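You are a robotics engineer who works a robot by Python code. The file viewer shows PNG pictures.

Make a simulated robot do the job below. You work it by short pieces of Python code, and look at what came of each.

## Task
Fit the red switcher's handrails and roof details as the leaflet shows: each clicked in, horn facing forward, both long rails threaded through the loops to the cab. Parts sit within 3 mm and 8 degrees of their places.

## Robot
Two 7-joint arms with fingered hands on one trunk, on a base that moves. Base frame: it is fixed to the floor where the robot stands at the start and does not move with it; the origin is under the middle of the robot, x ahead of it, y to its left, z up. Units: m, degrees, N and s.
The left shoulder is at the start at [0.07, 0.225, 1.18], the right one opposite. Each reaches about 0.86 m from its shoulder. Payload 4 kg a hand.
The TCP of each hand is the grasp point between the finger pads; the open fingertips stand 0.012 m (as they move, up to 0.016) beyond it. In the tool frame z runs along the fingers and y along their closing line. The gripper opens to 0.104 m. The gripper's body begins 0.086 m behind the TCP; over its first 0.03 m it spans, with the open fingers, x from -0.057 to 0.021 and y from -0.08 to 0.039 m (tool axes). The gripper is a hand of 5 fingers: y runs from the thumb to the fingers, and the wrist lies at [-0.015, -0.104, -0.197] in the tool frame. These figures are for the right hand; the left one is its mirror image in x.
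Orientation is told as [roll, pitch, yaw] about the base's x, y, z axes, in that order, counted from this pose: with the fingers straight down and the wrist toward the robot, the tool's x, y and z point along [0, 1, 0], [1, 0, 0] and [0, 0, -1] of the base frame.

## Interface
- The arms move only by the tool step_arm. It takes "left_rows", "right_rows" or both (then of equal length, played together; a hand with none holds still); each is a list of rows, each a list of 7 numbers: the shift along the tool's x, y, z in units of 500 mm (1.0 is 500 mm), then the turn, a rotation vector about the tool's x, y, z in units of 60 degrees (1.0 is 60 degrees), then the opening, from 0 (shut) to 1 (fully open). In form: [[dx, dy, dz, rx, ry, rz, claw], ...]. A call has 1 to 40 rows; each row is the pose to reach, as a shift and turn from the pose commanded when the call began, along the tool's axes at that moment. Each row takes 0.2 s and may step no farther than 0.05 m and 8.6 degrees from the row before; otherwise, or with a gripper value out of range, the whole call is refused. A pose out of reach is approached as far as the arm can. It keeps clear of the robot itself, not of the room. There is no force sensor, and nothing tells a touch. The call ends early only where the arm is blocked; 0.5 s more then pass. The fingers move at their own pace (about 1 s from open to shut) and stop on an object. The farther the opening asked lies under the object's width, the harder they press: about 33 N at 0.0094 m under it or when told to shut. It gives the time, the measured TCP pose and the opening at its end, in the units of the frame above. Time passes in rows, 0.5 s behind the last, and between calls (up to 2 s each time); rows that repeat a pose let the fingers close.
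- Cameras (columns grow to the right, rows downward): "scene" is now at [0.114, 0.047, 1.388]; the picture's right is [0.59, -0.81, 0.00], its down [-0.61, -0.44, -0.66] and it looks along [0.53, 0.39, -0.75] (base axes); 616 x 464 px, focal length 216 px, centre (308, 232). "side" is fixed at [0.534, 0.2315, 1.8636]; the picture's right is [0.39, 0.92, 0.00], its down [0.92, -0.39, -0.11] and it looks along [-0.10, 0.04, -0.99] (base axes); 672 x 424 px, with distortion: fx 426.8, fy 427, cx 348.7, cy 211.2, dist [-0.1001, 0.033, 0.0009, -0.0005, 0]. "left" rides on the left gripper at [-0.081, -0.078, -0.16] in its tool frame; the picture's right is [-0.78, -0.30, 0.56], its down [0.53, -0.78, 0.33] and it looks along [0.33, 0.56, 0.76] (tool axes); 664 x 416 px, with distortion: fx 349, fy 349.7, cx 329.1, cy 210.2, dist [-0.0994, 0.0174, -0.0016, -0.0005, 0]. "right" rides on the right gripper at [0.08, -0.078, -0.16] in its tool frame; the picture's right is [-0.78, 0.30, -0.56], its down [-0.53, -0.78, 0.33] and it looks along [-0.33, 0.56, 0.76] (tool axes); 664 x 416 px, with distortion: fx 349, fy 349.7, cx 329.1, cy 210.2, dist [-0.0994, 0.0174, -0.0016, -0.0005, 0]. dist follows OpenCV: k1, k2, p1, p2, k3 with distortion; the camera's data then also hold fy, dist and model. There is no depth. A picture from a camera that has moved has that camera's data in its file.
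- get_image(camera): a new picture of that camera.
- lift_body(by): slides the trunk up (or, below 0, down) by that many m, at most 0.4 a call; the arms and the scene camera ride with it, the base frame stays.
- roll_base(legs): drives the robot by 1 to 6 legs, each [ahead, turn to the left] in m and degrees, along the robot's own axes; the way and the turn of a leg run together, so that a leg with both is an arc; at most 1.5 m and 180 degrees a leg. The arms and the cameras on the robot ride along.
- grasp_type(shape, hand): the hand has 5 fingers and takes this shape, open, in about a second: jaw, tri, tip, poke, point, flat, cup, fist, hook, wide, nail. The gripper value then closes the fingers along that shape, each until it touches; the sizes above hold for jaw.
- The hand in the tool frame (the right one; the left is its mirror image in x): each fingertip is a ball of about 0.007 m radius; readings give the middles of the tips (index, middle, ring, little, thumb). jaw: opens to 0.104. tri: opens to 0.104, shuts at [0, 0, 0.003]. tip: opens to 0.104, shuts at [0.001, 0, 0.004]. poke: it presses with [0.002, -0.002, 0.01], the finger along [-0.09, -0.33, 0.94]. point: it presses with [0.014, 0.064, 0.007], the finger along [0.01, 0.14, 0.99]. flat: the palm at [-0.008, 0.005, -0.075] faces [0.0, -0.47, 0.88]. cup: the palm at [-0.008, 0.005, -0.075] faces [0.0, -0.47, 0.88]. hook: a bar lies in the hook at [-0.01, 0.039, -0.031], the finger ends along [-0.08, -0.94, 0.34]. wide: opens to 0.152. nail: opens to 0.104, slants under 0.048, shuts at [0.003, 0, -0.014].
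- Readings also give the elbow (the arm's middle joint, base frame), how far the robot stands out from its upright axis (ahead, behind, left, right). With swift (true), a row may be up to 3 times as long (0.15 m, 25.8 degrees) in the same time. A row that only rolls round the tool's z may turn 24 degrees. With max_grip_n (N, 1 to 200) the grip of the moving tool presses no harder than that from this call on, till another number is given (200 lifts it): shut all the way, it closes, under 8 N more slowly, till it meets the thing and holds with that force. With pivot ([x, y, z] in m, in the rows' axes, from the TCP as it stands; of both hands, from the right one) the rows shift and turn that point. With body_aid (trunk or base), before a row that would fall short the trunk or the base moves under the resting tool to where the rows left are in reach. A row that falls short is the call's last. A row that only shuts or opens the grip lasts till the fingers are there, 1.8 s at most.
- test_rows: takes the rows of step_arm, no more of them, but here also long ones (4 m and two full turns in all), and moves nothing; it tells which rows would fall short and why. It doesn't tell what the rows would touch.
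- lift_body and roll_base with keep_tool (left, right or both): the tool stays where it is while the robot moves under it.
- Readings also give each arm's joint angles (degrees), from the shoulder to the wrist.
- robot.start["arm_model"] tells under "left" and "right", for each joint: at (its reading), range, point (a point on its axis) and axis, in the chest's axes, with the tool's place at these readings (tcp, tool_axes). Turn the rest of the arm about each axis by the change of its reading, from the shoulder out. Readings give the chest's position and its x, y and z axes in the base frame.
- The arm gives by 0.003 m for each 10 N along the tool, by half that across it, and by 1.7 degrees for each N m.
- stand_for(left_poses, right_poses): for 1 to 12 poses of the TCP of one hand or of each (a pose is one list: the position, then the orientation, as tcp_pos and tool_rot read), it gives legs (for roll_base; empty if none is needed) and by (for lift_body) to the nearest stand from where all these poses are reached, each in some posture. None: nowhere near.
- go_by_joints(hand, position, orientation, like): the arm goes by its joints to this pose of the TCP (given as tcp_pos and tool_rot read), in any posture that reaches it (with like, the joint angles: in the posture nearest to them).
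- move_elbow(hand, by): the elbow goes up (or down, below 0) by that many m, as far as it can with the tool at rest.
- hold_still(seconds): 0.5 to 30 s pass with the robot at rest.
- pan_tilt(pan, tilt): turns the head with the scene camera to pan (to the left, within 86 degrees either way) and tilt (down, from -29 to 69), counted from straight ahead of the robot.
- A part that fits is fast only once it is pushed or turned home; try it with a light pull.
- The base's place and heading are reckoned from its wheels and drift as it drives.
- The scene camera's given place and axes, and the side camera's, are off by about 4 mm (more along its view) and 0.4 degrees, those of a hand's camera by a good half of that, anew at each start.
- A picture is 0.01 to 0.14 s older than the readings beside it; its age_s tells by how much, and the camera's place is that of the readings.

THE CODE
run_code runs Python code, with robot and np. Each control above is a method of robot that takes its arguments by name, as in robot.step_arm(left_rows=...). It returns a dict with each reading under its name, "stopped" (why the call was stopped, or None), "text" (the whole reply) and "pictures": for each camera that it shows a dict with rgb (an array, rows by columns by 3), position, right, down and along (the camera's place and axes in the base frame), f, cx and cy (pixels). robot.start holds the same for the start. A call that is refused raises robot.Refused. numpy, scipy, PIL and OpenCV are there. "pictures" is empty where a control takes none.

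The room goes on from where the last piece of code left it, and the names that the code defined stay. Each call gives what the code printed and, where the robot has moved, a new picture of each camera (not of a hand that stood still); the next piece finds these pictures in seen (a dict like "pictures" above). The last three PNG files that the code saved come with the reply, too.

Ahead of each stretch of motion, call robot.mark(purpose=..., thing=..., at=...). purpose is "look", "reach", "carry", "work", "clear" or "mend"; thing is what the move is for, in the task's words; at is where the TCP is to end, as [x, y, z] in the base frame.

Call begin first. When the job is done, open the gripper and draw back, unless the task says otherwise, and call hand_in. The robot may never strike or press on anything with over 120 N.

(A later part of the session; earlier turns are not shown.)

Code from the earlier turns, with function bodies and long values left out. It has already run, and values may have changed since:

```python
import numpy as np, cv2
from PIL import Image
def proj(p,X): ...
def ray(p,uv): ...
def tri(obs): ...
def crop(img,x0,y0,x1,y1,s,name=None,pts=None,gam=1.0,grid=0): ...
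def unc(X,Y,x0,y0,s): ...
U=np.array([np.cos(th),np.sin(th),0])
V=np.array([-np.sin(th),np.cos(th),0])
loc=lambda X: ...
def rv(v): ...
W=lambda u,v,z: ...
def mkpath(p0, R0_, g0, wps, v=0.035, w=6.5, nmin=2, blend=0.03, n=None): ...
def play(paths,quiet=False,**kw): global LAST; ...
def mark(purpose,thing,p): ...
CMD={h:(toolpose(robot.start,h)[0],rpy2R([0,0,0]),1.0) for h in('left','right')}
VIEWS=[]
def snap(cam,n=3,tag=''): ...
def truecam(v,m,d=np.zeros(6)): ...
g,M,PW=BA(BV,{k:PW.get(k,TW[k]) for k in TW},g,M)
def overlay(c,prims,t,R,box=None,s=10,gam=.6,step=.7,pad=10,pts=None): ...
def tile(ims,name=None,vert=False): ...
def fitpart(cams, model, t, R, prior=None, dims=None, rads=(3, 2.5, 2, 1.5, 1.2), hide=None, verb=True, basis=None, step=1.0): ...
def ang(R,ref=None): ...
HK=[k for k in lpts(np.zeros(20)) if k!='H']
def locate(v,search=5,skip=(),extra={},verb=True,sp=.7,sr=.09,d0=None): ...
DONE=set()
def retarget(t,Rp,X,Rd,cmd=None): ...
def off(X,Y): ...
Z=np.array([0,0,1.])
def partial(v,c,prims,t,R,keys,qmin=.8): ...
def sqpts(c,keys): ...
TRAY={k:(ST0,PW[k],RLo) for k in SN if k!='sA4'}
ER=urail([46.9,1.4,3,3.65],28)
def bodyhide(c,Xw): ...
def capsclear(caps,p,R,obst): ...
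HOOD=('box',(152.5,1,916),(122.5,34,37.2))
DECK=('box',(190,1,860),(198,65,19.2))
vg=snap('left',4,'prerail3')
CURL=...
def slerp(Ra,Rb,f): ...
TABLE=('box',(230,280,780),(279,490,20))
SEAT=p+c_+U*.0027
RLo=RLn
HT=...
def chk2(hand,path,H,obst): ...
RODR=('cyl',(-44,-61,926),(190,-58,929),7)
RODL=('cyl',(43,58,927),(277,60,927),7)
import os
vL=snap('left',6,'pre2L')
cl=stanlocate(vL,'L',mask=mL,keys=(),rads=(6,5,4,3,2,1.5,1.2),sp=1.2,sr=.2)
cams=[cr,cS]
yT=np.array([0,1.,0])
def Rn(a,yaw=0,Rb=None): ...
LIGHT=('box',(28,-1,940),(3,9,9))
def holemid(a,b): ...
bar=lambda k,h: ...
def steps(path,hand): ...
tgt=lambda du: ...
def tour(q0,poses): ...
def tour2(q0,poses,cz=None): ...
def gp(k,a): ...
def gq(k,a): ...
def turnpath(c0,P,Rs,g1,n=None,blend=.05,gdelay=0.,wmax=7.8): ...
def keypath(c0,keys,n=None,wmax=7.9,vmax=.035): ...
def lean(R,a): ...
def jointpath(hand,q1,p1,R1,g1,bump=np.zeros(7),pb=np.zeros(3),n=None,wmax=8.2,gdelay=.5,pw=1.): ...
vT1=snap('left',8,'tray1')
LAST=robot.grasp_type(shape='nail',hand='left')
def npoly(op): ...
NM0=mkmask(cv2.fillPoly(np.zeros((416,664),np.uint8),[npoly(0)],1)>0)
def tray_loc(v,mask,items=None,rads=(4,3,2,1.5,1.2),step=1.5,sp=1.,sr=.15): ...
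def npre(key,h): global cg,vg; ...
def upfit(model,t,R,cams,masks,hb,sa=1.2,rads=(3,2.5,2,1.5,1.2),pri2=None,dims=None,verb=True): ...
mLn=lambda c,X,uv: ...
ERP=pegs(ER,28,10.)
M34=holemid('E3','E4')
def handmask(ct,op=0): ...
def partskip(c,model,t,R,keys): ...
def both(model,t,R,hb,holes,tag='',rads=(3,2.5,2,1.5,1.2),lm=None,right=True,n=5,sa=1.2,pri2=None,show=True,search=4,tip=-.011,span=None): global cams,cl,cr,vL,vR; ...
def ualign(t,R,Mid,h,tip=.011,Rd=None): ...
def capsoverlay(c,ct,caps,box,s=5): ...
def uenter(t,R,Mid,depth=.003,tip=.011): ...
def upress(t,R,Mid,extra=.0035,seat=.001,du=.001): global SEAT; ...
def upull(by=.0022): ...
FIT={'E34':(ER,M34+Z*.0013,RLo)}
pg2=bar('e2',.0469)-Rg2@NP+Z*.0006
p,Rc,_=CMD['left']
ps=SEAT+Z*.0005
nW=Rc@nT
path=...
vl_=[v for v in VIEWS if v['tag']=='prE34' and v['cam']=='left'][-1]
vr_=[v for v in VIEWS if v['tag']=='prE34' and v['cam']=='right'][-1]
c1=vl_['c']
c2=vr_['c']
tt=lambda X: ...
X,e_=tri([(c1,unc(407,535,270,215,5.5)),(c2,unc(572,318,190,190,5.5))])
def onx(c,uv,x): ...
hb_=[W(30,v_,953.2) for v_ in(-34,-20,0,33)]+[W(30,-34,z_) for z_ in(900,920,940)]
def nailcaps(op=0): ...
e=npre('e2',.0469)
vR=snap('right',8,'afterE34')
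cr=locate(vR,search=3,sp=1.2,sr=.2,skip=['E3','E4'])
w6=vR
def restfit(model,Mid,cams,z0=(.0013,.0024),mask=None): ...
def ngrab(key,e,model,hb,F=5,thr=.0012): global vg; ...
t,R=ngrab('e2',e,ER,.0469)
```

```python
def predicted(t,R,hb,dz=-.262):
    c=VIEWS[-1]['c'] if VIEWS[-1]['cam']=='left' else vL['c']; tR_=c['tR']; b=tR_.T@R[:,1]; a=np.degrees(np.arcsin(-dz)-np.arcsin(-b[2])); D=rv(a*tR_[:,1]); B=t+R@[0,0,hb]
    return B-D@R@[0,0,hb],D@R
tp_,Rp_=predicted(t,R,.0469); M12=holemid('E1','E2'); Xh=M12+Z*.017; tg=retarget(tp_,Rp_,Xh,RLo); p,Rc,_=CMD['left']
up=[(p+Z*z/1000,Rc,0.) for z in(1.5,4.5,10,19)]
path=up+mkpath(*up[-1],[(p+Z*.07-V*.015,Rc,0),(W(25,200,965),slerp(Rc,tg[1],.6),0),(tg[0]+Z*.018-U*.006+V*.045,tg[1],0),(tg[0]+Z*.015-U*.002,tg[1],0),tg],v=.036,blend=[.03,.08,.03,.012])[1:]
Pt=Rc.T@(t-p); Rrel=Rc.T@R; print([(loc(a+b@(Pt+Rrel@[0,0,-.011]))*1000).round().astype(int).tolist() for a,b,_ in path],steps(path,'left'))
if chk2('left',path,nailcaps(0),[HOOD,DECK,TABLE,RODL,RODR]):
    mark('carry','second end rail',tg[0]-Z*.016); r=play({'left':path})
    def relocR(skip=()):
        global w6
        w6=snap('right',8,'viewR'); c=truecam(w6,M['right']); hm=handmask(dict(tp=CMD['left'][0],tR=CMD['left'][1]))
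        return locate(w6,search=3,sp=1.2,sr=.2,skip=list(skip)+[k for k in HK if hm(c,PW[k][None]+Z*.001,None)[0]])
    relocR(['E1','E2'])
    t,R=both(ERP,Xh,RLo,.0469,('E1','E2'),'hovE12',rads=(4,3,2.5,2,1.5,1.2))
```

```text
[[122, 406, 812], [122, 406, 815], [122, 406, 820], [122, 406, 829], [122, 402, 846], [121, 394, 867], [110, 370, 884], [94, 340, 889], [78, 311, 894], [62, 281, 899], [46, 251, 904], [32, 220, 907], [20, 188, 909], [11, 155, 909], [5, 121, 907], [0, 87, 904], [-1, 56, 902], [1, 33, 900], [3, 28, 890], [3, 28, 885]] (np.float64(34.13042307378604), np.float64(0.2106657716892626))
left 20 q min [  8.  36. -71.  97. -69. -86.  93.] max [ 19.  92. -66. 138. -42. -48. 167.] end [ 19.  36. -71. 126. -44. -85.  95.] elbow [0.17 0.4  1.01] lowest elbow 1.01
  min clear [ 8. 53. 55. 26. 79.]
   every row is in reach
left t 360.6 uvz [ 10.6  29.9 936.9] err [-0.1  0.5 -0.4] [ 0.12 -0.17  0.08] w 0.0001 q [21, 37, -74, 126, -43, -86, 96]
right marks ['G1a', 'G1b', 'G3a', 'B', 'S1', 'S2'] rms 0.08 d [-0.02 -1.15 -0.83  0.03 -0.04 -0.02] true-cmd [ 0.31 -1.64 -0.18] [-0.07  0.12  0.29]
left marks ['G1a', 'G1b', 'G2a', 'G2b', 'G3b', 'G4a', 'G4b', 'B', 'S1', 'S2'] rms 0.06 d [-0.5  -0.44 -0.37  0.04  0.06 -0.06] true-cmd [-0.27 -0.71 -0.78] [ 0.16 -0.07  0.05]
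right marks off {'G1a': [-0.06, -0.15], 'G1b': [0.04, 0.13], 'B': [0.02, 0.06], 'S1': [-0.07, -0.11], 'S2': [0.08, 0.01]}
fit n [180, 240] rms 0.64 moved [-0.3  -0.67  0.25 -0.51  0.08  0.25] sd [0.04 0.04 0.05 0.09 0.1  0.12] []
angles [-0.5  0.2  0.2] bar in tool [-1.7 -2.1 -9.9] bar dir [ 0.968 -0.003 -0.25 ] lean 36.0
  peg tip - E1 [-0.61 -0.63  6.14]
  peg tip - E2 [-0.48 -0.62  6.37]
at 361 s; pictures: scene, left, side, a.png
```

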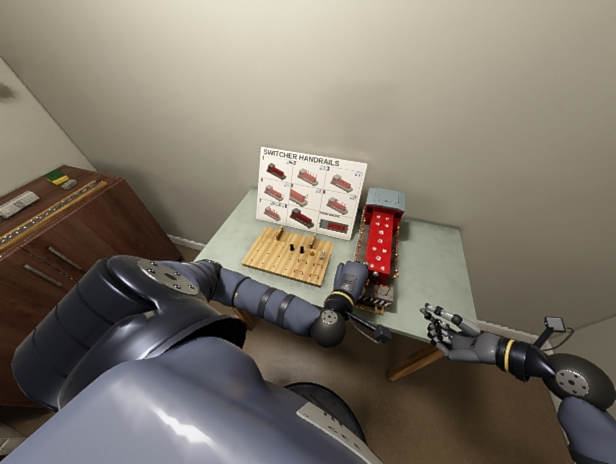

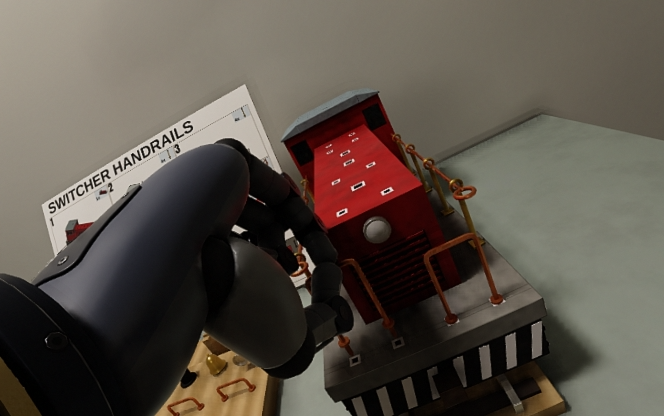

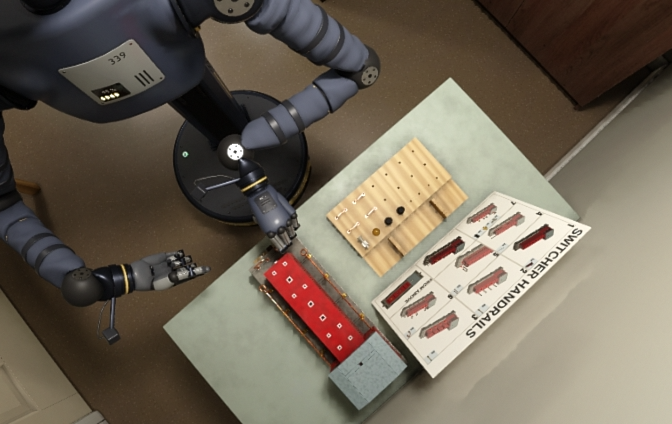

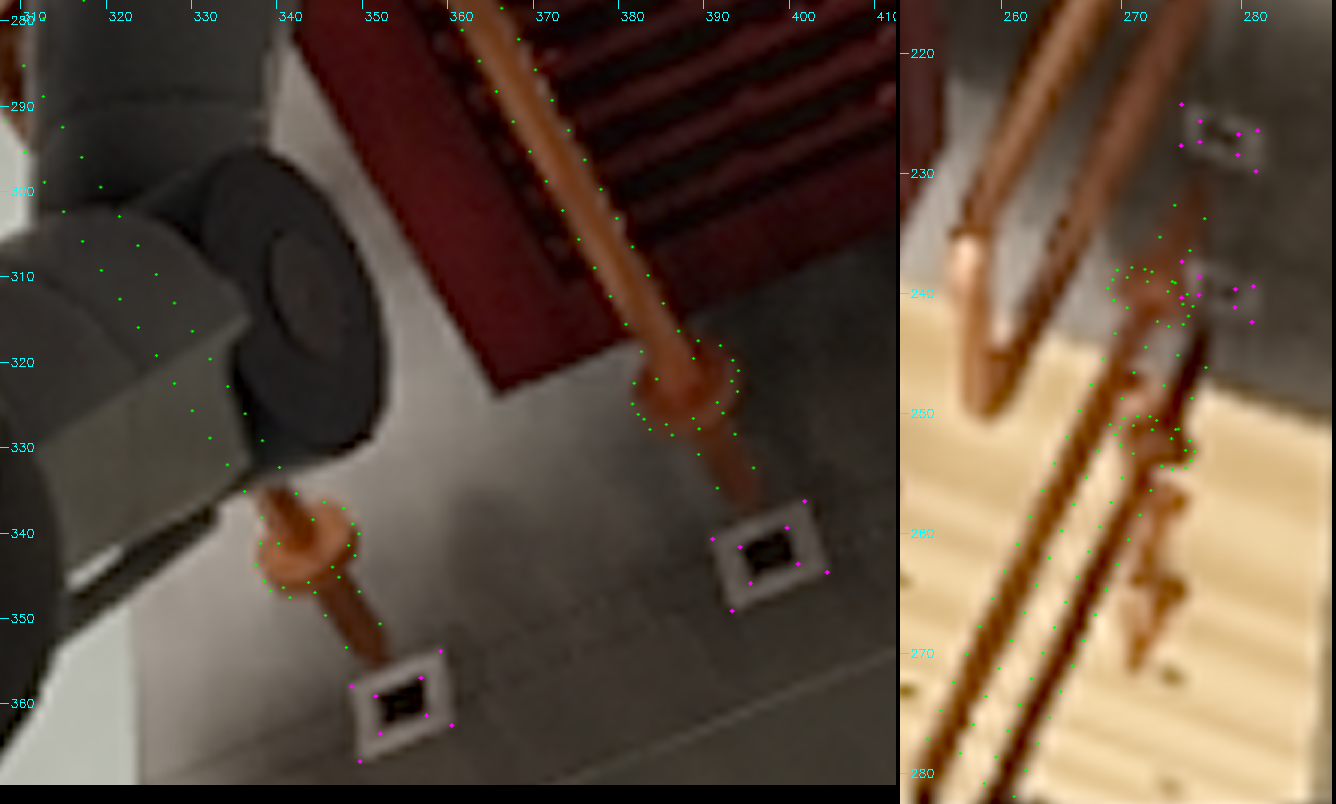

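```python
def both(model,t,R,hb,holes,tag='',rads=(3,2.5,2,1.5,1.2),lm=None,right=True,n=5,sa=1.2,pri2=None,show=True,search=4,tip=-.011,part=True):
    global vL,vR,cl,cr,cams,w6
    lm=NM0 if lm is None else lm
    vL=snap('left',n,tag); c=truecam(vL,M['left'])
    others=lambda c:[k for m_,a,b in FIT.values() for k in partskip(c,m_,a,b,HK)]
    hid=[k for k in HK if lm(sqpts(c,[k])).any()]+others(c); ps=partskip(c,model,t,R,HK)
    cl=locate(vL,search=search,skip=hid+ps,sp=1.,sr=.15,verb=not part); cams=[cl]; masks=[lambda c,X,uv:lm(uv)|bodyhide(c,X)]
    if right:
        vR=snap('right',n+2,tag); c=truecam(vR,M['right'],w6['d']); hm=handmask(cl)
        sk=[k for k in HK if hm(c,PW[k][None]+Z*.001,None)[0]]+partskip(c,model,t,R,HK)+others(c)
        cr=locate(vR,search=3,skip=sk,verb=not part,sp=1.2,sr=.2); cams.append(cr); masks.append(hm)
    t,R=upfit(model,t,R,cams,masks,hb,rads=rads,sa=sa,pri2=pri2,verb=False) if not part else fitq(model,t,R,cams,masks,hb,rads,sa,pri2)
    if part:
        ex=partial(vL,cl,model,t,R,[k for k in ps if k not in hid and k not in DONE],qmin=.75)
        cams[0]=cl=locate(vL,search=search,skip=hid+ps,sp=1.,sr=.15,extra=ex)
        if right:
            ex=partial(vR,cr,model,t,R,[k for k in holes if k not in others(cr) and k in HK],qmin=.75); cams[1]=cr=locate(vR,search=3,skip=sk,sp=1.2,sr=.2,extra=ex)
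        t,R=upfit(model,t,R,cams,masks,hb,rads=(2,1.5,1.2),sa=sa,pri2=pri2)
    if len(holes)==2:
        s=np.linalg.norm(PW[holes[0]]-PW[holes[1]])/2
        for k,sg in zip(holes,(1,-1)): print('  peg tip -',k,off(t+R@[0,sg*s,tip],PW[k]))
    if show:
        ims=[]
        for c in cams:
            q=proj(c,[t+R@[0,a*.018,b] for a in(-1,1) for b in(min(hb,.02),tip-.004)]+[PW[k] for k in holes]); lo=q.min(0)-10; hi=q.max(0)+10; s=min(800/(hi[0]-lo[0]),650/(hi[1]-lo[1]),12)
            ims.append(overlay(c,model,t,R,box=np.r_[lo,hi],s=s,step=1.8,pts=sqpts(c,holes)))
        tile(ims,'a.png')
    return t,R
def fitq(model,t,R,cams,masks,hb,rads,sa,pri2):
    import io,contextlib
    with contextlib.redirect_stdout(io.StringIO()): return upfit(model,t,R,cams,masks,hb,rads=rads,sa=sa,pri2=pri2,verb=False)
X=ualign(t,R,M12,.002); t,R=both(ERP,X,RLo,.0469,('E1','E2'),'alE12')
```

```text
partial E1 0.76 0.92 [-0.02  0.51]
  partial E2 0.73 0.92 [0.08 0.49]
left marks ['G1a', 'G1b', 'G2b', 'G3b', 'G4a', 'G4b', 'B', 'S1', 'S2', 'E1', 'E2'] rms 1.21 d [ 0.77 -0.67  0.18 -0.01  0.12 -0.05] true-cmd [-0.15 -0.97 -0.71] [-0.26  0.25  0.3 ]
  partial E1 0.37 0.91 [0.32 0.05]
  partial E2 0.65 0.9 [0.33 0.  ]
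right marks ['G1a', 'G1b', 'G2b', 'G3a', 'B', 'S1', 'S2', 'E1', 'E2'] rms 0.05 d [-0.12 -0.68 -1.07  0.05 -0.09 -0.17] true-cmd [ 0.25 -1.25 -0.42] [-0.07  0.07  0.19]
fit n [173, 250] rms 0.68 moved [ 0.23  0.01  0.08  0.02 -0.12 -0.09] sd [0.04 0.04 0.05 0.09 0.1  0.13] []
angles [-0.4  0.1  0.2] bar in tool [-1.6 -1.9 -9.7] bar dir [ 0.968 -0.002 -0.251] lean 35.8
  peg tip - E1 [ 0.21 -0.59  1.91]
  peg tip - E2 [ 0.32 -0.59  2.09]
at 361 s; pictures: scene, left, side, a.png
```

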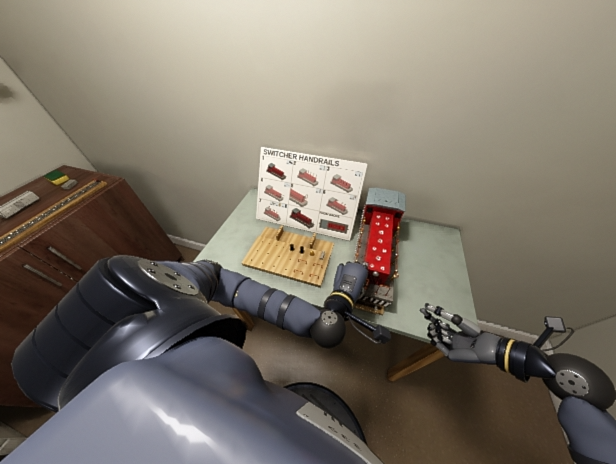

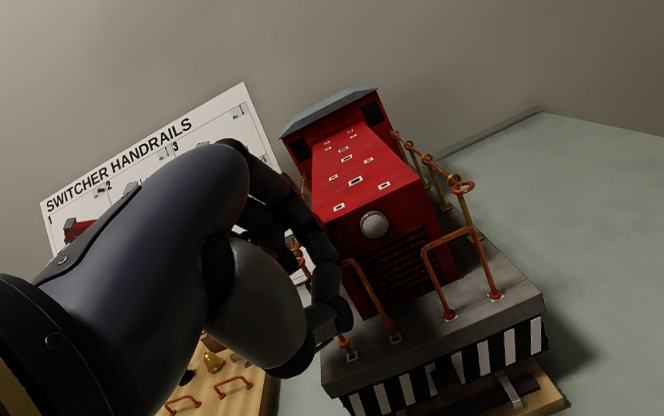

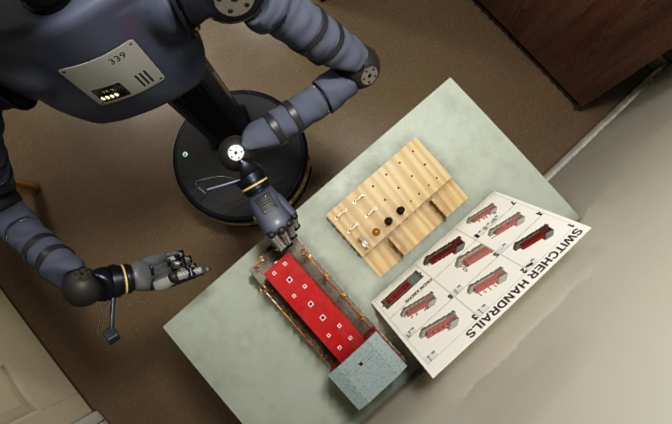

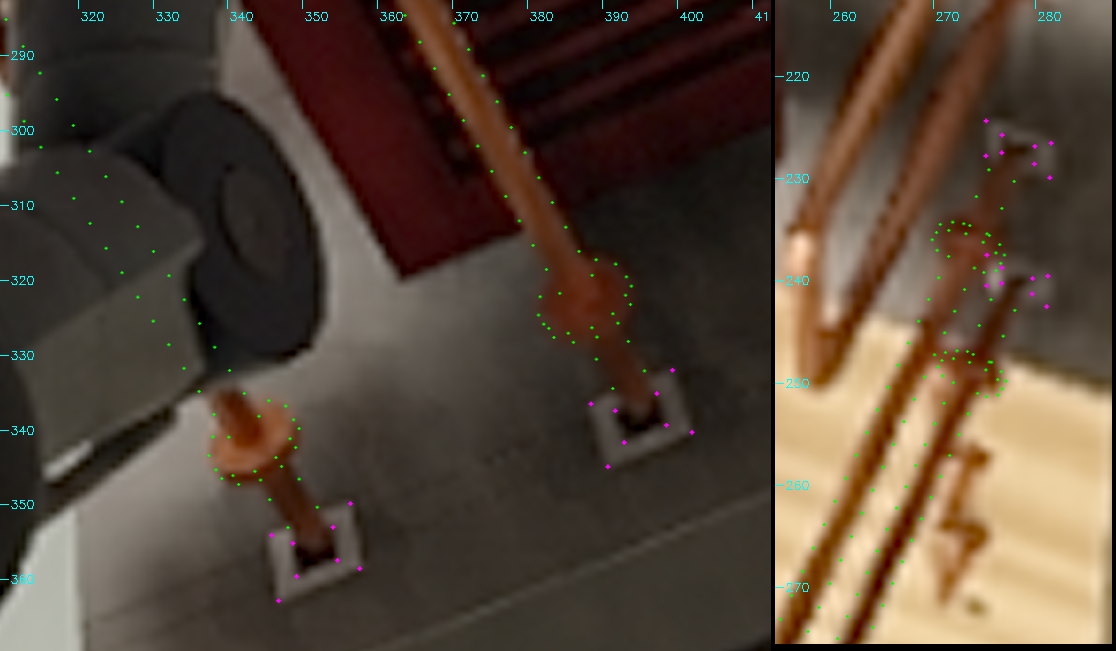

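```python
def uenter(t,R,Mid,depth=.003,tip=.011,gain=1.):
    p,Rc,_=CMD['left']; e=(Mid+Z*(tip-depth))-(t+R@[0,0,-tip]+Z*tip); e2=e*[gain,gain,1] if np.linalg.norm(e[:2])>.00025 else e*[0,0,1]
    play({'left':[(p+e2*[1,1,.1],Rc,0.),(p+e2*[1,1,.5],Rc,0.),(p+e2,Rc,0.)]},quiet=True); return t+e2
X=uenter(t,R,M12); t,R=both(ERP,X,RLo,.0469,('E1','E2'),'inE12')
```

```text
partial E1 0.47 0.96 [-0.02  0.22]
  partial E2 0.47 0.92 [0.02 0.25]
left marks ['G1a', 'G1b', 'G2a', 'G2b', 'G3a', 'G3b', 'G4a', 'G4b', 'B', 'E1', 'E2'] rms 0.06 d [-0.21 -0.37 -0.57  0.09  0.02  0.  ] true-cmd [ 0.22 -0.93 -0.95] [ 0.3  -0.15 -0.16]
right marks ['G1a', 'G1b', 'B', 'S1', 'S2'] rms 0.05 d [ 0.13 -1.3  -0.88  0.02 -0.06 -0.05] true-cmd [ 0.32 -1.83 -0.18] [-0.09  0.1   0.3 ]
fit n [169, 236] rms 0.73 moved [ 0.03 -0.04  0.07  0.01 -0.06 -0.01] sd [0.04 0.04 0.06 0.09 0.1  0.13] []
angles [-0.1 -0.2  0.2] bar in tool [-1.7 -2.1 -9.9] bar dir [ 0.968 -0.011 -0.251] lean 35.8
  peg tip - E1 [ 0.35  0.34 -3.18]
  peg tip - E2 [ 0.44  0.34 -3.14]
at 362 s; pictures: scene, left, side, a.png
```

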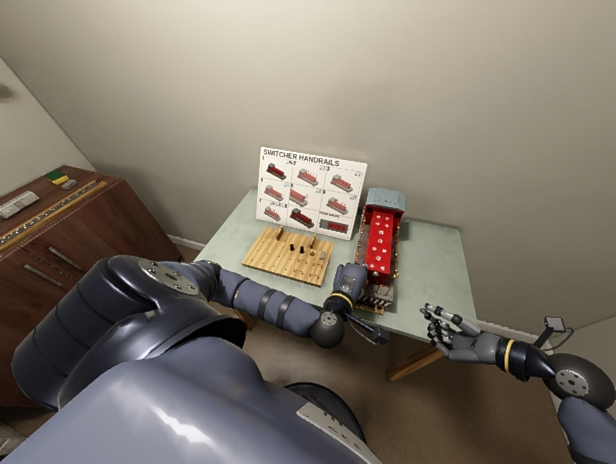

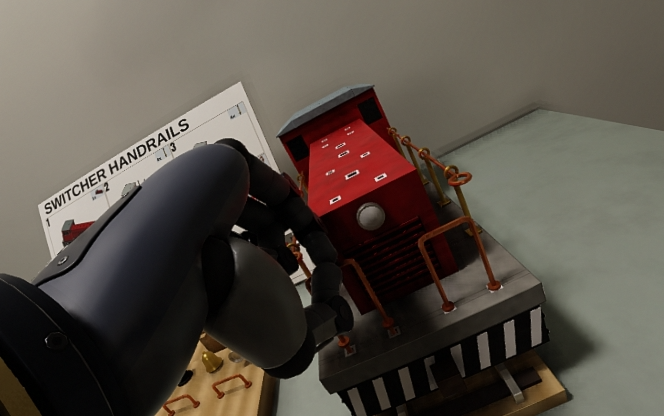

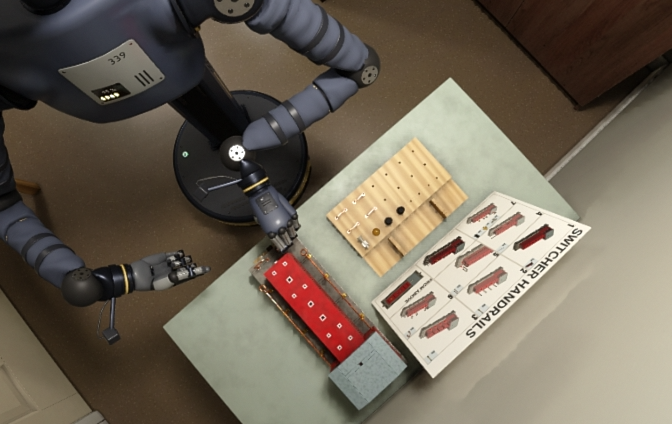

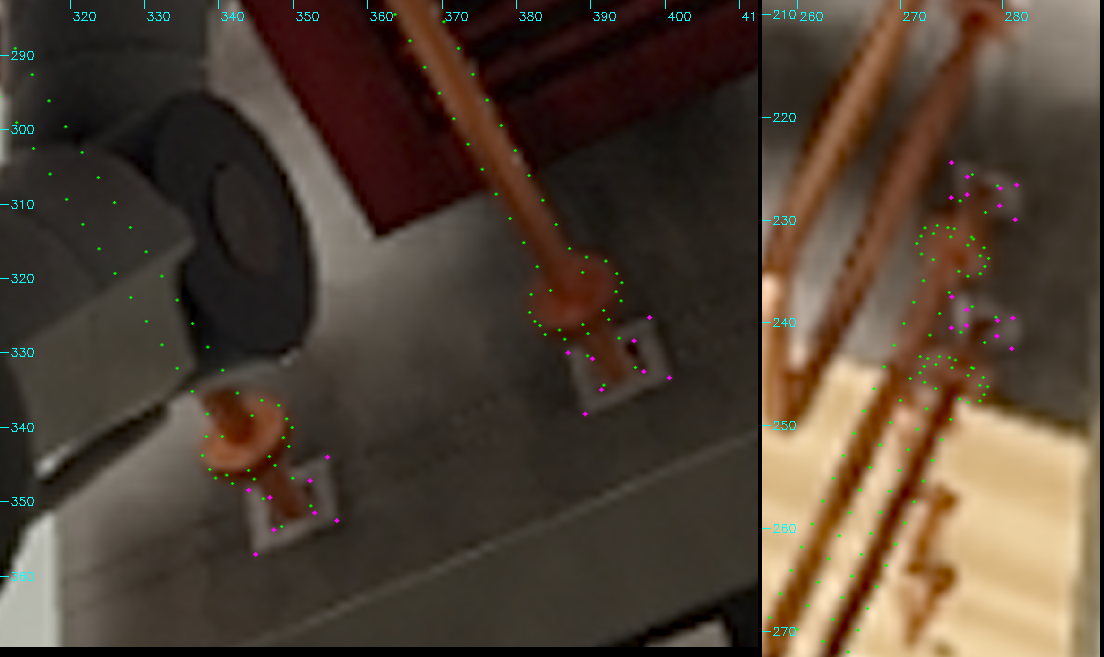

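```python
mark('work','second end rail: press it home',CMD['left'][0]-Z*.007)
upress(t,R,M12,extra=.0036,du=.0007)
t,R=both(ER,M12+Z*.001,RLo,.0469,('E1','E2'),'prE12',sa=2.5,part=False); print((np.array(LAST['left_fingertips'])[[0,4]]*1000).round(1).tolist())
os.replace('a.png','b.png')
if off(t,M12)[2]<1.5:
    mark('work','light pull on the end rail',SEAT+Z*.0016); upull(.0016)
    t,R=both(ER,M12+Z*.001,RLo,.0469,('E1','E2'),'plE12',sa=2.5,part=False); print((np.array(LAST['left_fingertips'])[[0,4]]*1000).round(1).tolist())
```

```text
left marks ['G1a', 'G1b', 'G2a', 'G3a', 'G3b', 'G4a', 'B', 'S2'] rms 0.07 d [-0.15 -1.78 -0.86  0.04  0.1   0.08] true-cmd [-1.25 -1.02  2.18] [-0.12 -0.06 -0.05]
right marks ['G1a', 'G1b', 'G2b', 'B', 'S1', 'S2'] rms 0.08 d [-0.56 -0.6   0.2   0.14 -0.05  0.01] true-cmd [-0.42 -1.41 -0.38] [-0.03  0.04  0.19]
angles [-0.2 -0.1 -0.1] bar in tool [ -2.   -1.1 -10.2] bar dir [ 0.968 -0.002 -0.251] lean 35.8
  peg tip - E1 [ 0.2  -0.05 -9.6 ]
  peg tip - E2 [ 0.14 -0.05 -9.51]
[[-4.9, 4.7, -14.0], [-2.6, -7.7, -16.1]]
left marks ['G1a', 'G1b', 'G2a', 'G3b', 'G4a', 'G4b', 'B', 'S2'] rms 0.05 d [-0.04 -0.89  0.05  0.02 -0.02  0.08] true-cmd [-0.29 -1.06 -2.62] [0.13 0.05 0.01]
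right marks ['G1a', 'G1b', 'B', 'S1', 'S2'] rms 0.08 d [-0.52 -1.1   0.08  0.09 -0.02 -0.03] true-cmd [ 0.27 -1.62 -0.6 ] [-0.    0.08  0.21]
angles [ 0.  -0.7 -0.3] bar in tool [ -2.1  -1.8 -10.2] bar dir [ 0.969  0.001 -0.249] lean 35.1
  peg tip - E1 [ 0.44 -0.05 -9.55]
  peg tip - E2 [ 0.32 -0.05 -9.56]
[[-3.9, 3.8, -13.1], [-3.0, -8.2, -14.7]]
at 365 s; pictures: scene, right, left, side, b.png, a.png
```

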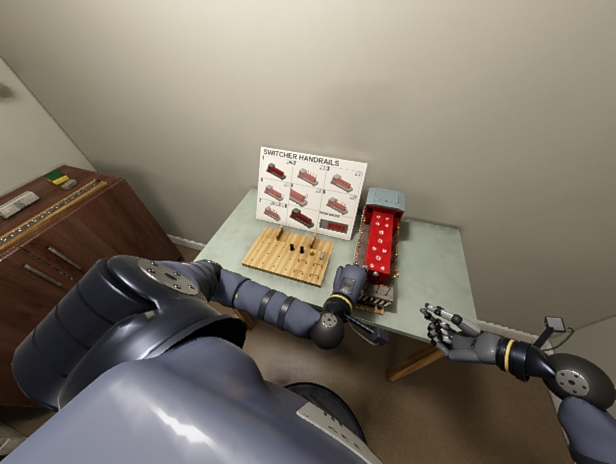

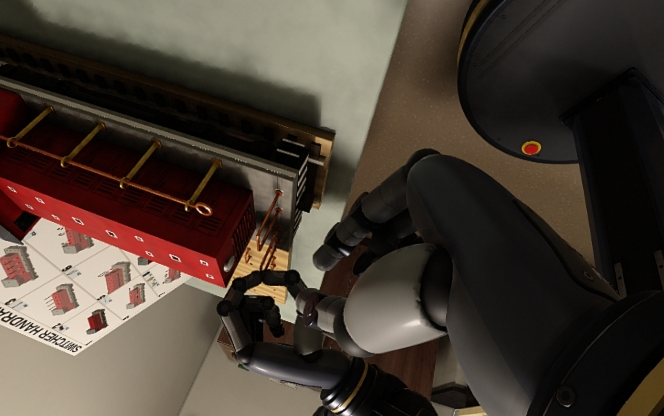

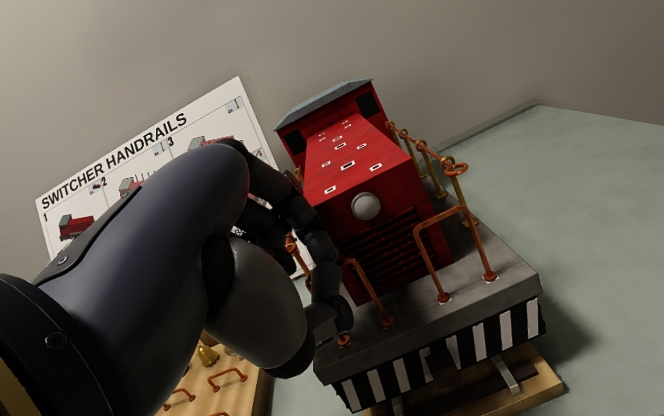

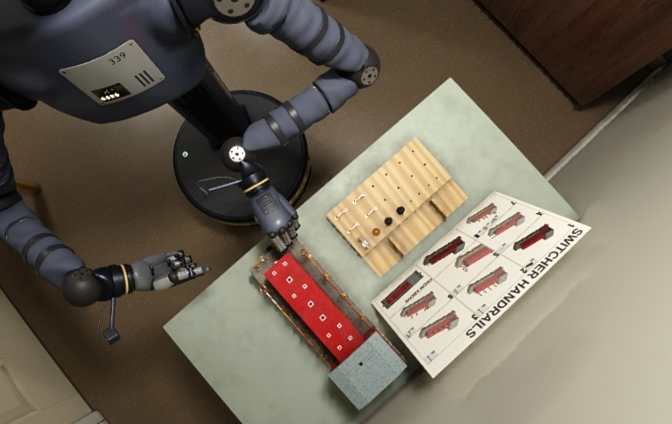

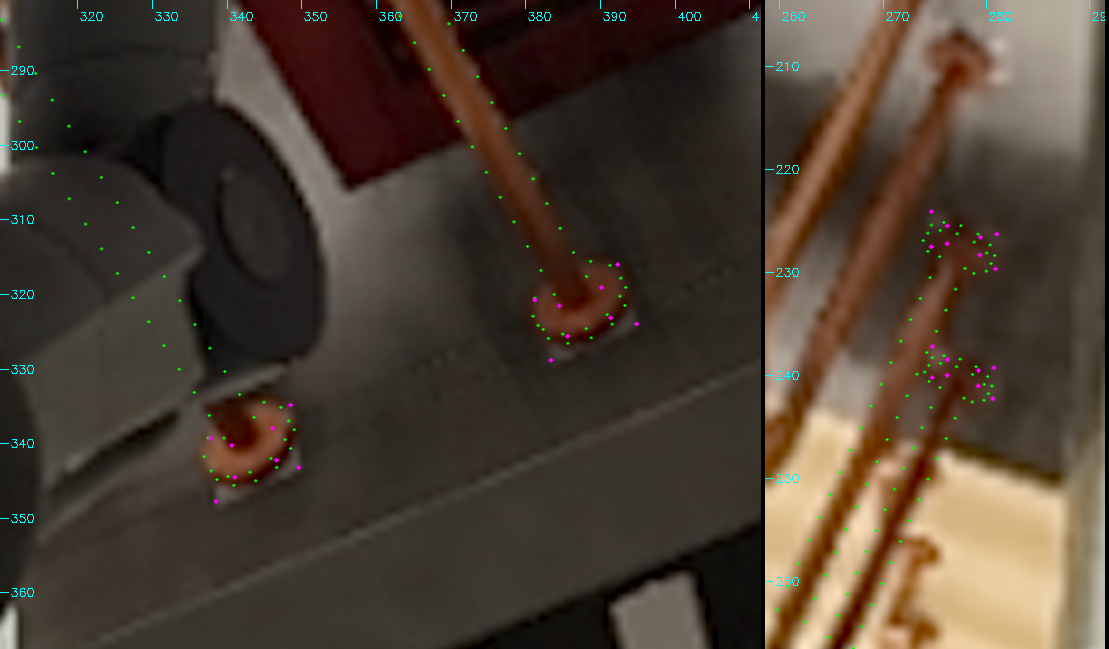

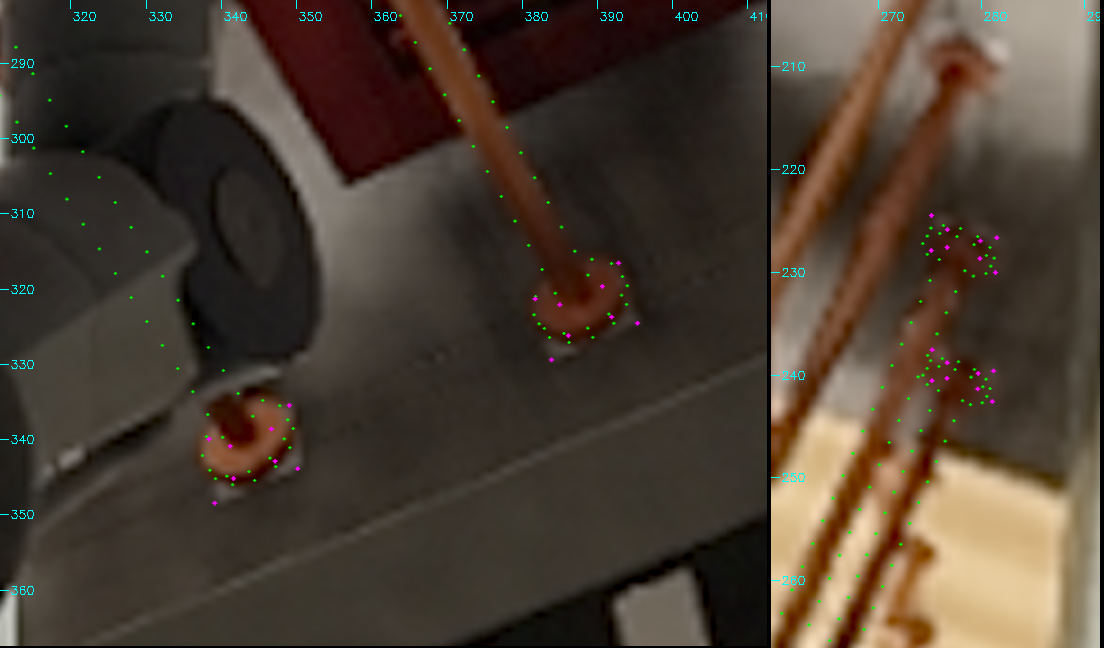

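```python
DONE.update(['E1','E2']); FIT['E12']=(ER,M12+Z*.001,RLo)
print(HT)
v=[v for v in VIEWS if v['tag']=='prE34' and v['cam']=='left'][-1]; c=v['c']
Image.fromarray(crop(c['f32'],470,0,664,230,4.5,gam=.6,grid=10)).save('a.png')
Image.fromarray(crop(w6['f32'],290,200,420,345,6.5,gam=.6,grid=10)).save('b.png')
vs=[v for v in VIEWS if v['tag']=='hovE12' and v['cam']=='left'][-1]
Image.fromarray(np.hstack([crop(vs['f32'],270,80,400,160,7,gam=.6,grid=10),crop(VIEWS[1]['f32'] if 0 else vT1['f32'],430,270,560,350,7,gam=.6,grid=10)])).save('c.png')
print((np.array(v['read']['right_fingertips'])*1000).round(1))
```

```text
[(array([ 13.,  30., -35.]), array([  9.,  38., -82.]), 9), (array([ 32.,  22., -38.]), array([ 30.,  33., -83.]), 9), (array([ 46.,  18., -51.]), array([ 47.,  25., -84.]), 8), (array([ 13.,  30., -35.]), array([ 10.,   4., -36.]), 8.5), (array([ 32.,  22., -38.]), array([ 27.,   0., -42.]), 8.5), (array([-2., 16.,  4.]), array([ -3.,  26., -20.]), 8), (array([ -3.,  26., -20.]), array([-14.,  33., -82.]), 10), (array([  0., -18.,   3.]), array([  0., -26., -15.]), 9), (array([  0., -26., -15.]), array([  5., -35., -70.]), 17), (array([ 15.,   0., -95.]), array([  15.,  -45., -140.]), 42), (array([  15.,  -45., -140.]), array([  15., -104., -197.]), 48), (array([ -88.,  -88., -172.]), array([ -88.,  -88., -173.]), 25)]
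[[  0.6  12.9   4.1]
 [ -8.4  -3.7 -46.1]
 [-25.   -7.2 -55.1]
 [-36.2  -8.5 -62.4]
 [ -0.3 -14.3   2.1]]
at 365 s; pictures: a.png, b.png, c.png
```

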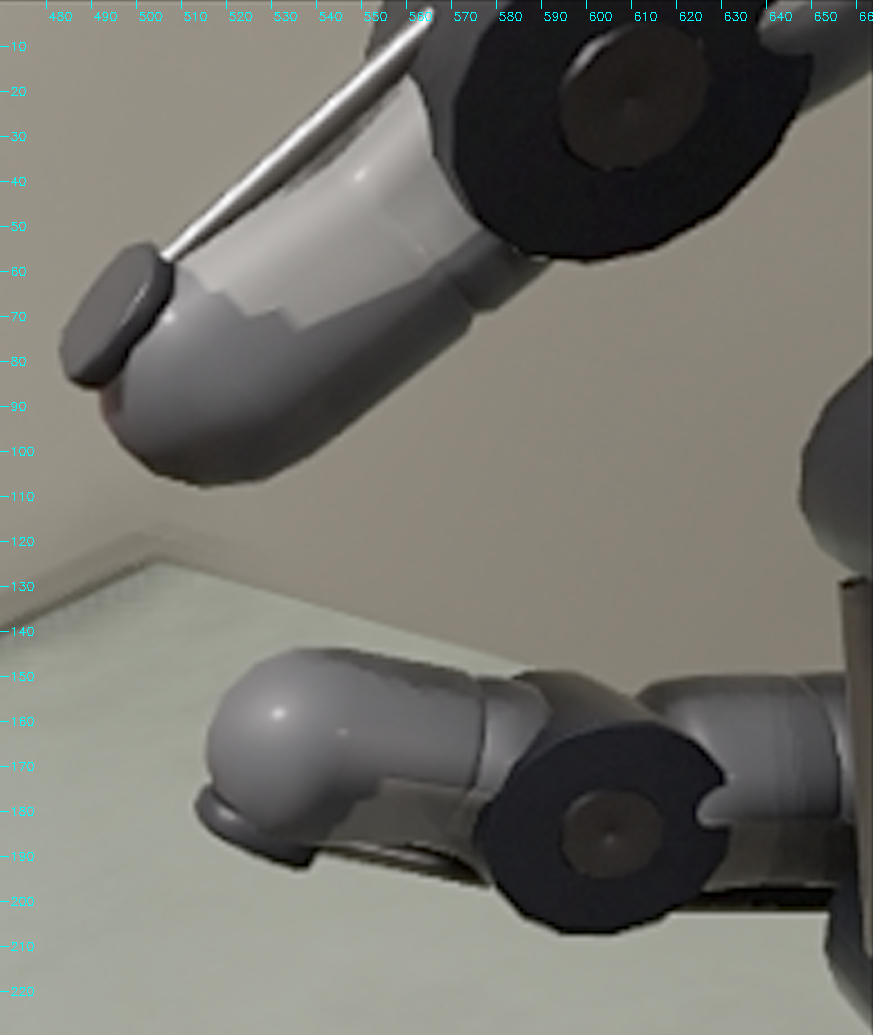

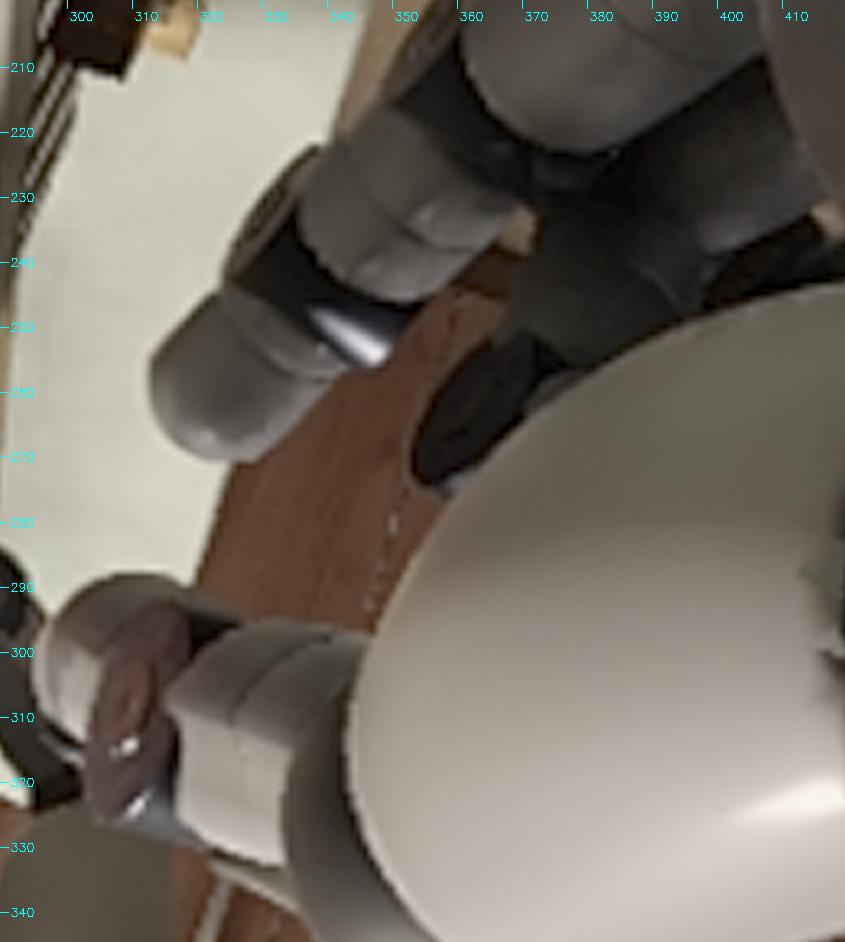

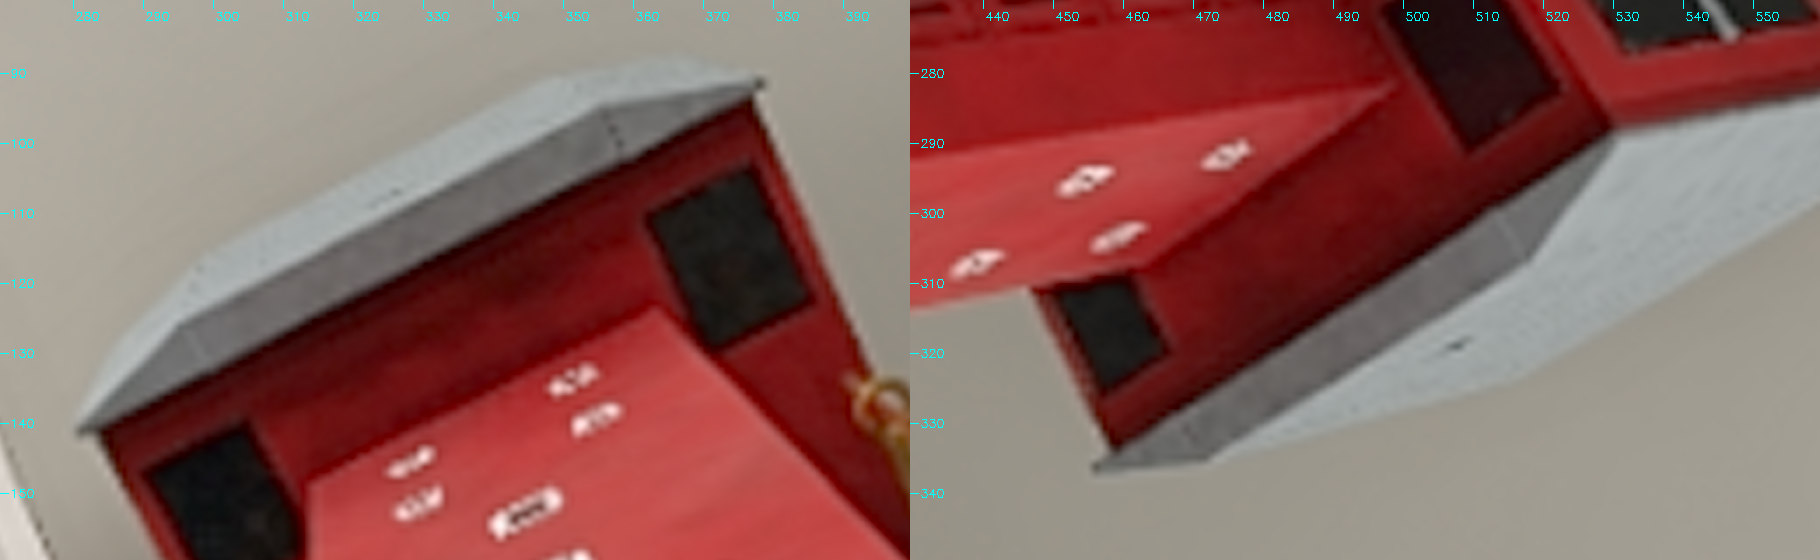

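```python
cA=vs['c']; cB=vT1['c']
for a,b in(((355.5,94.5),(470,335.2)),((295.5,125.8),(518,306.8)),((358.5,102),(465.5,329.3)),((298.5,132.2),(513,299.5))):
    X,e_=tri([(cA,a),(cB,b)]); print((loc(X)*1000).round(1),e_)
c=v['c']; c2=[x for x in VIEWS if x['tag']=='prE34' and x['cam']=='right'][-1]['c']
for nm,a,b in(('index DIP',(605,185),(329.5,233.5)),('thumb IP',(608,21),(309.5,308)),('index tip',(535,164),(323.5,259.5)),('thumb tip',(517,84),(307,301))):
    X,e_=tri([(c,a),(c2,b)]); print(nm,(c2['tR'].T@(X-c2['tp'])*1000).round(1),e_)
```

```text
[271.2 -39.  988.9] [array([0.08, 0.24]), array([0.1 , 0.22])]
[273.6  41.  988.8] [array([-0.11, -0.28]), array([-0.17, -0.3 ])]
[267.9 -38.4 980.3] [array([-0.01, -0.04]), array([-0.02, -0.04])]
[272.1  41.3 980.1] [array([0.02, 0.06]), array([0.04, 0.06])]
index DIP [  5.9  23.7 -10.2] [array([-10.65,  -7.11]), array([ 5.81, -3.02])]
thumb IP [  8.2 -22.8 -19.3] [array([-9.19, -9.06]), array([ 4.95, -5.37])]
index tip [-0.3 11.8  5. ] [array([1.42, 1.14]), array([-0.73,  0.55])]
thumb tip [  0.2 -14.1   4.7] [array([-1.53, -1.59]), array([ 0.75, -0.87])]
at 365 s; pictures: none, as the robot has not moved
```

```python
bT=np.array([.966,0,-.258]); bT/=np.linalg.norm(bT); nT=np.cross(bT,yT); NP=np.array([-2,-1.6,-9.3])/1000
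AG=20; Rg3=Rn(AG); pg3=bar('g1',.0135)-Rg3@NP+Z*.0007
p,Rc,_=CMD['left']; ps=SEAT+Z*.0003; nW=Rc@nT
path=[(ps,Rc,0.),(ps,Rc,.085),(ps,Rc,.085)]+mkpath(ps,Rc,.085,[(ps-nW*.028,Rc,.085),(ps-nW*.03+V*.08,slerp(Rc,Rg3,.4),.135),(pg3-Rg3@nT*.06,Rg3,.135),(pg3,Rg3,.135)],v=.032,blend=[.012,.04,.035])
def boxof(prims,t,R): return [('cyl',(loc(t+R@np.array(q[1])/1000)*1000),(loc(t+R@np.array(q[2])/1000)*1000),q[3]) for q in prims]
TR=[('box',(110,290,810),(100,140,10.3)),('cyl',(119,176,820),(119,176,838),16),('cyl',(121,217,820),(121,217,845),10),('cyl',(121.5,256.5,820),(121.5,256.5,848),10)]
def clear(path,caps,obst): return np.min([capsclear(caps,a,b,obst) for a,b,_ in path],0).round(0)
print(steps(path,'left')); ok=chk2('left',path,nailcaps(5),[HOOD,DECK,TABLE,RODL,RODR]); print(clear(path,nailcaps(8),TR),clear(path,nailcaps(8),[o for k in('g2','g3','g4') for o in boxof(*TRAY[k])]).min(),clear(path[6:],nailcaps(8),boxof(*FIT['E12'])).min())
print([(loc(a)*1000).round().astype(int).tolist() for a,b,_ in path])
```

```text
(np.float64(27.554796251339024), np.float64(2.566460116133806))
left 15 q min [ 15.  37. -75. 118. -45. -88.  96.] max [ 21.  66. -69. 137. -28. -59. 118.] end [ 15.  62. -70. 118. -31. -59. 118.] elbow [0.12 0.51 1.11] lowest elbow 1.02
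  min clear [ 0. 37. 27. 19. 77.]
   every row is in reach
[ 7. 30. 46. 63.] 15.0 32.0
[[11, 30, 922], [11, 30, 922], [11, 30, 922], [8, 30, 926], [-2, 31, 939], [-6, 53, 945], [-6, 80, 945], [-5, 106, 940], [-1, 128, 929], [5, 148, 912], [11, 166, 895], [20, 178, 871], [29, 181, 847], [34, 181, 832], [36, 181, 827]]
at 365 s; pictures: scene, side
```

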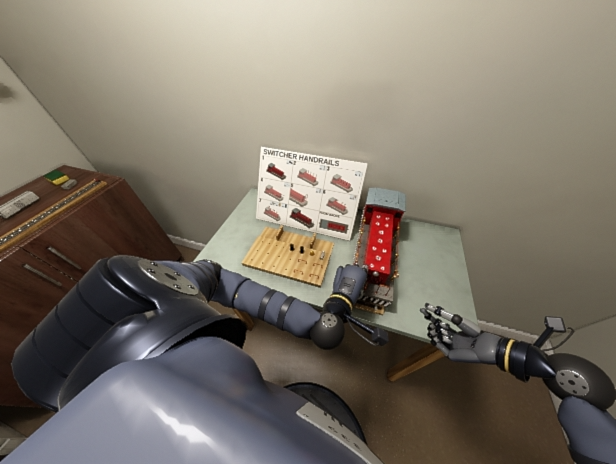

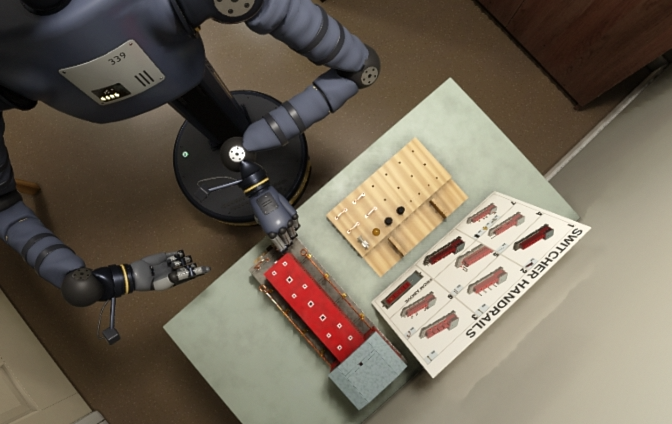

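```python
mark('clear','fitted end rail',ps-nW*.028); r=play({'left':path[:3]},quiet=True)
mark('reach','first grab iron',pg3); r=play({'left':path[3:]}); e=npre('g1',.0135)
vR=snap('right',8,'afterE12'); cr=locate(vR,search=3,sp=1.2,sr=.2); w6=vR
for k in('E34','E12'): t,R=restfit(ER,FIT[k][1]-Z*.001,[cr])
tile([overlay(cr,ER,t,R,s=8,step=2.5,pad=30)],'b.png')
```

```text
left t 369.2 uvz [ 37.  180.  826.2] err [ 0.9 -0.6 -0.5] [ 0.24 -0.1   0.24] w 0.013 q [14, 62, -70, 118, -32, -59, 118]
edges 62 rms 0.67 d [-0.44 -0.66 -0.11  0.01 -0.03 -0.02] true-cmd [-0.65 -0.91 -1.04]
bar in tool [-1.1  -0.85 -9.64] tips [[-3.1, 14.9, -12.7], [-2.5, -14.6, -14.9]]
right marks ['G1a', 'G1b', 'G2a', 'G4a', 'B', 'S1', 'S2'] rms 0.08 d [ 0.2  -0.62  0.56  0.1  -0.02 -0.13] true-cmd [ 0.1  -1.26 -0.17] [-0.02  0.06  0.16]
  rest [-0.1   0.02  0.91] [ 0.4 -0.1 -0.3] 253
  rest [-0.09  0.02  0.98] [ 0.2 -0.1 -0.3] 256
  rest [-0.11  0.01  1.07] [ 0.1  0.2 -0.3] 216
  rest [-0.11  0.01  1.07] [ 0.   0.2 -0.3] 217
at 369 s; pictures: scene, right, left, side, a.png, b.png
```

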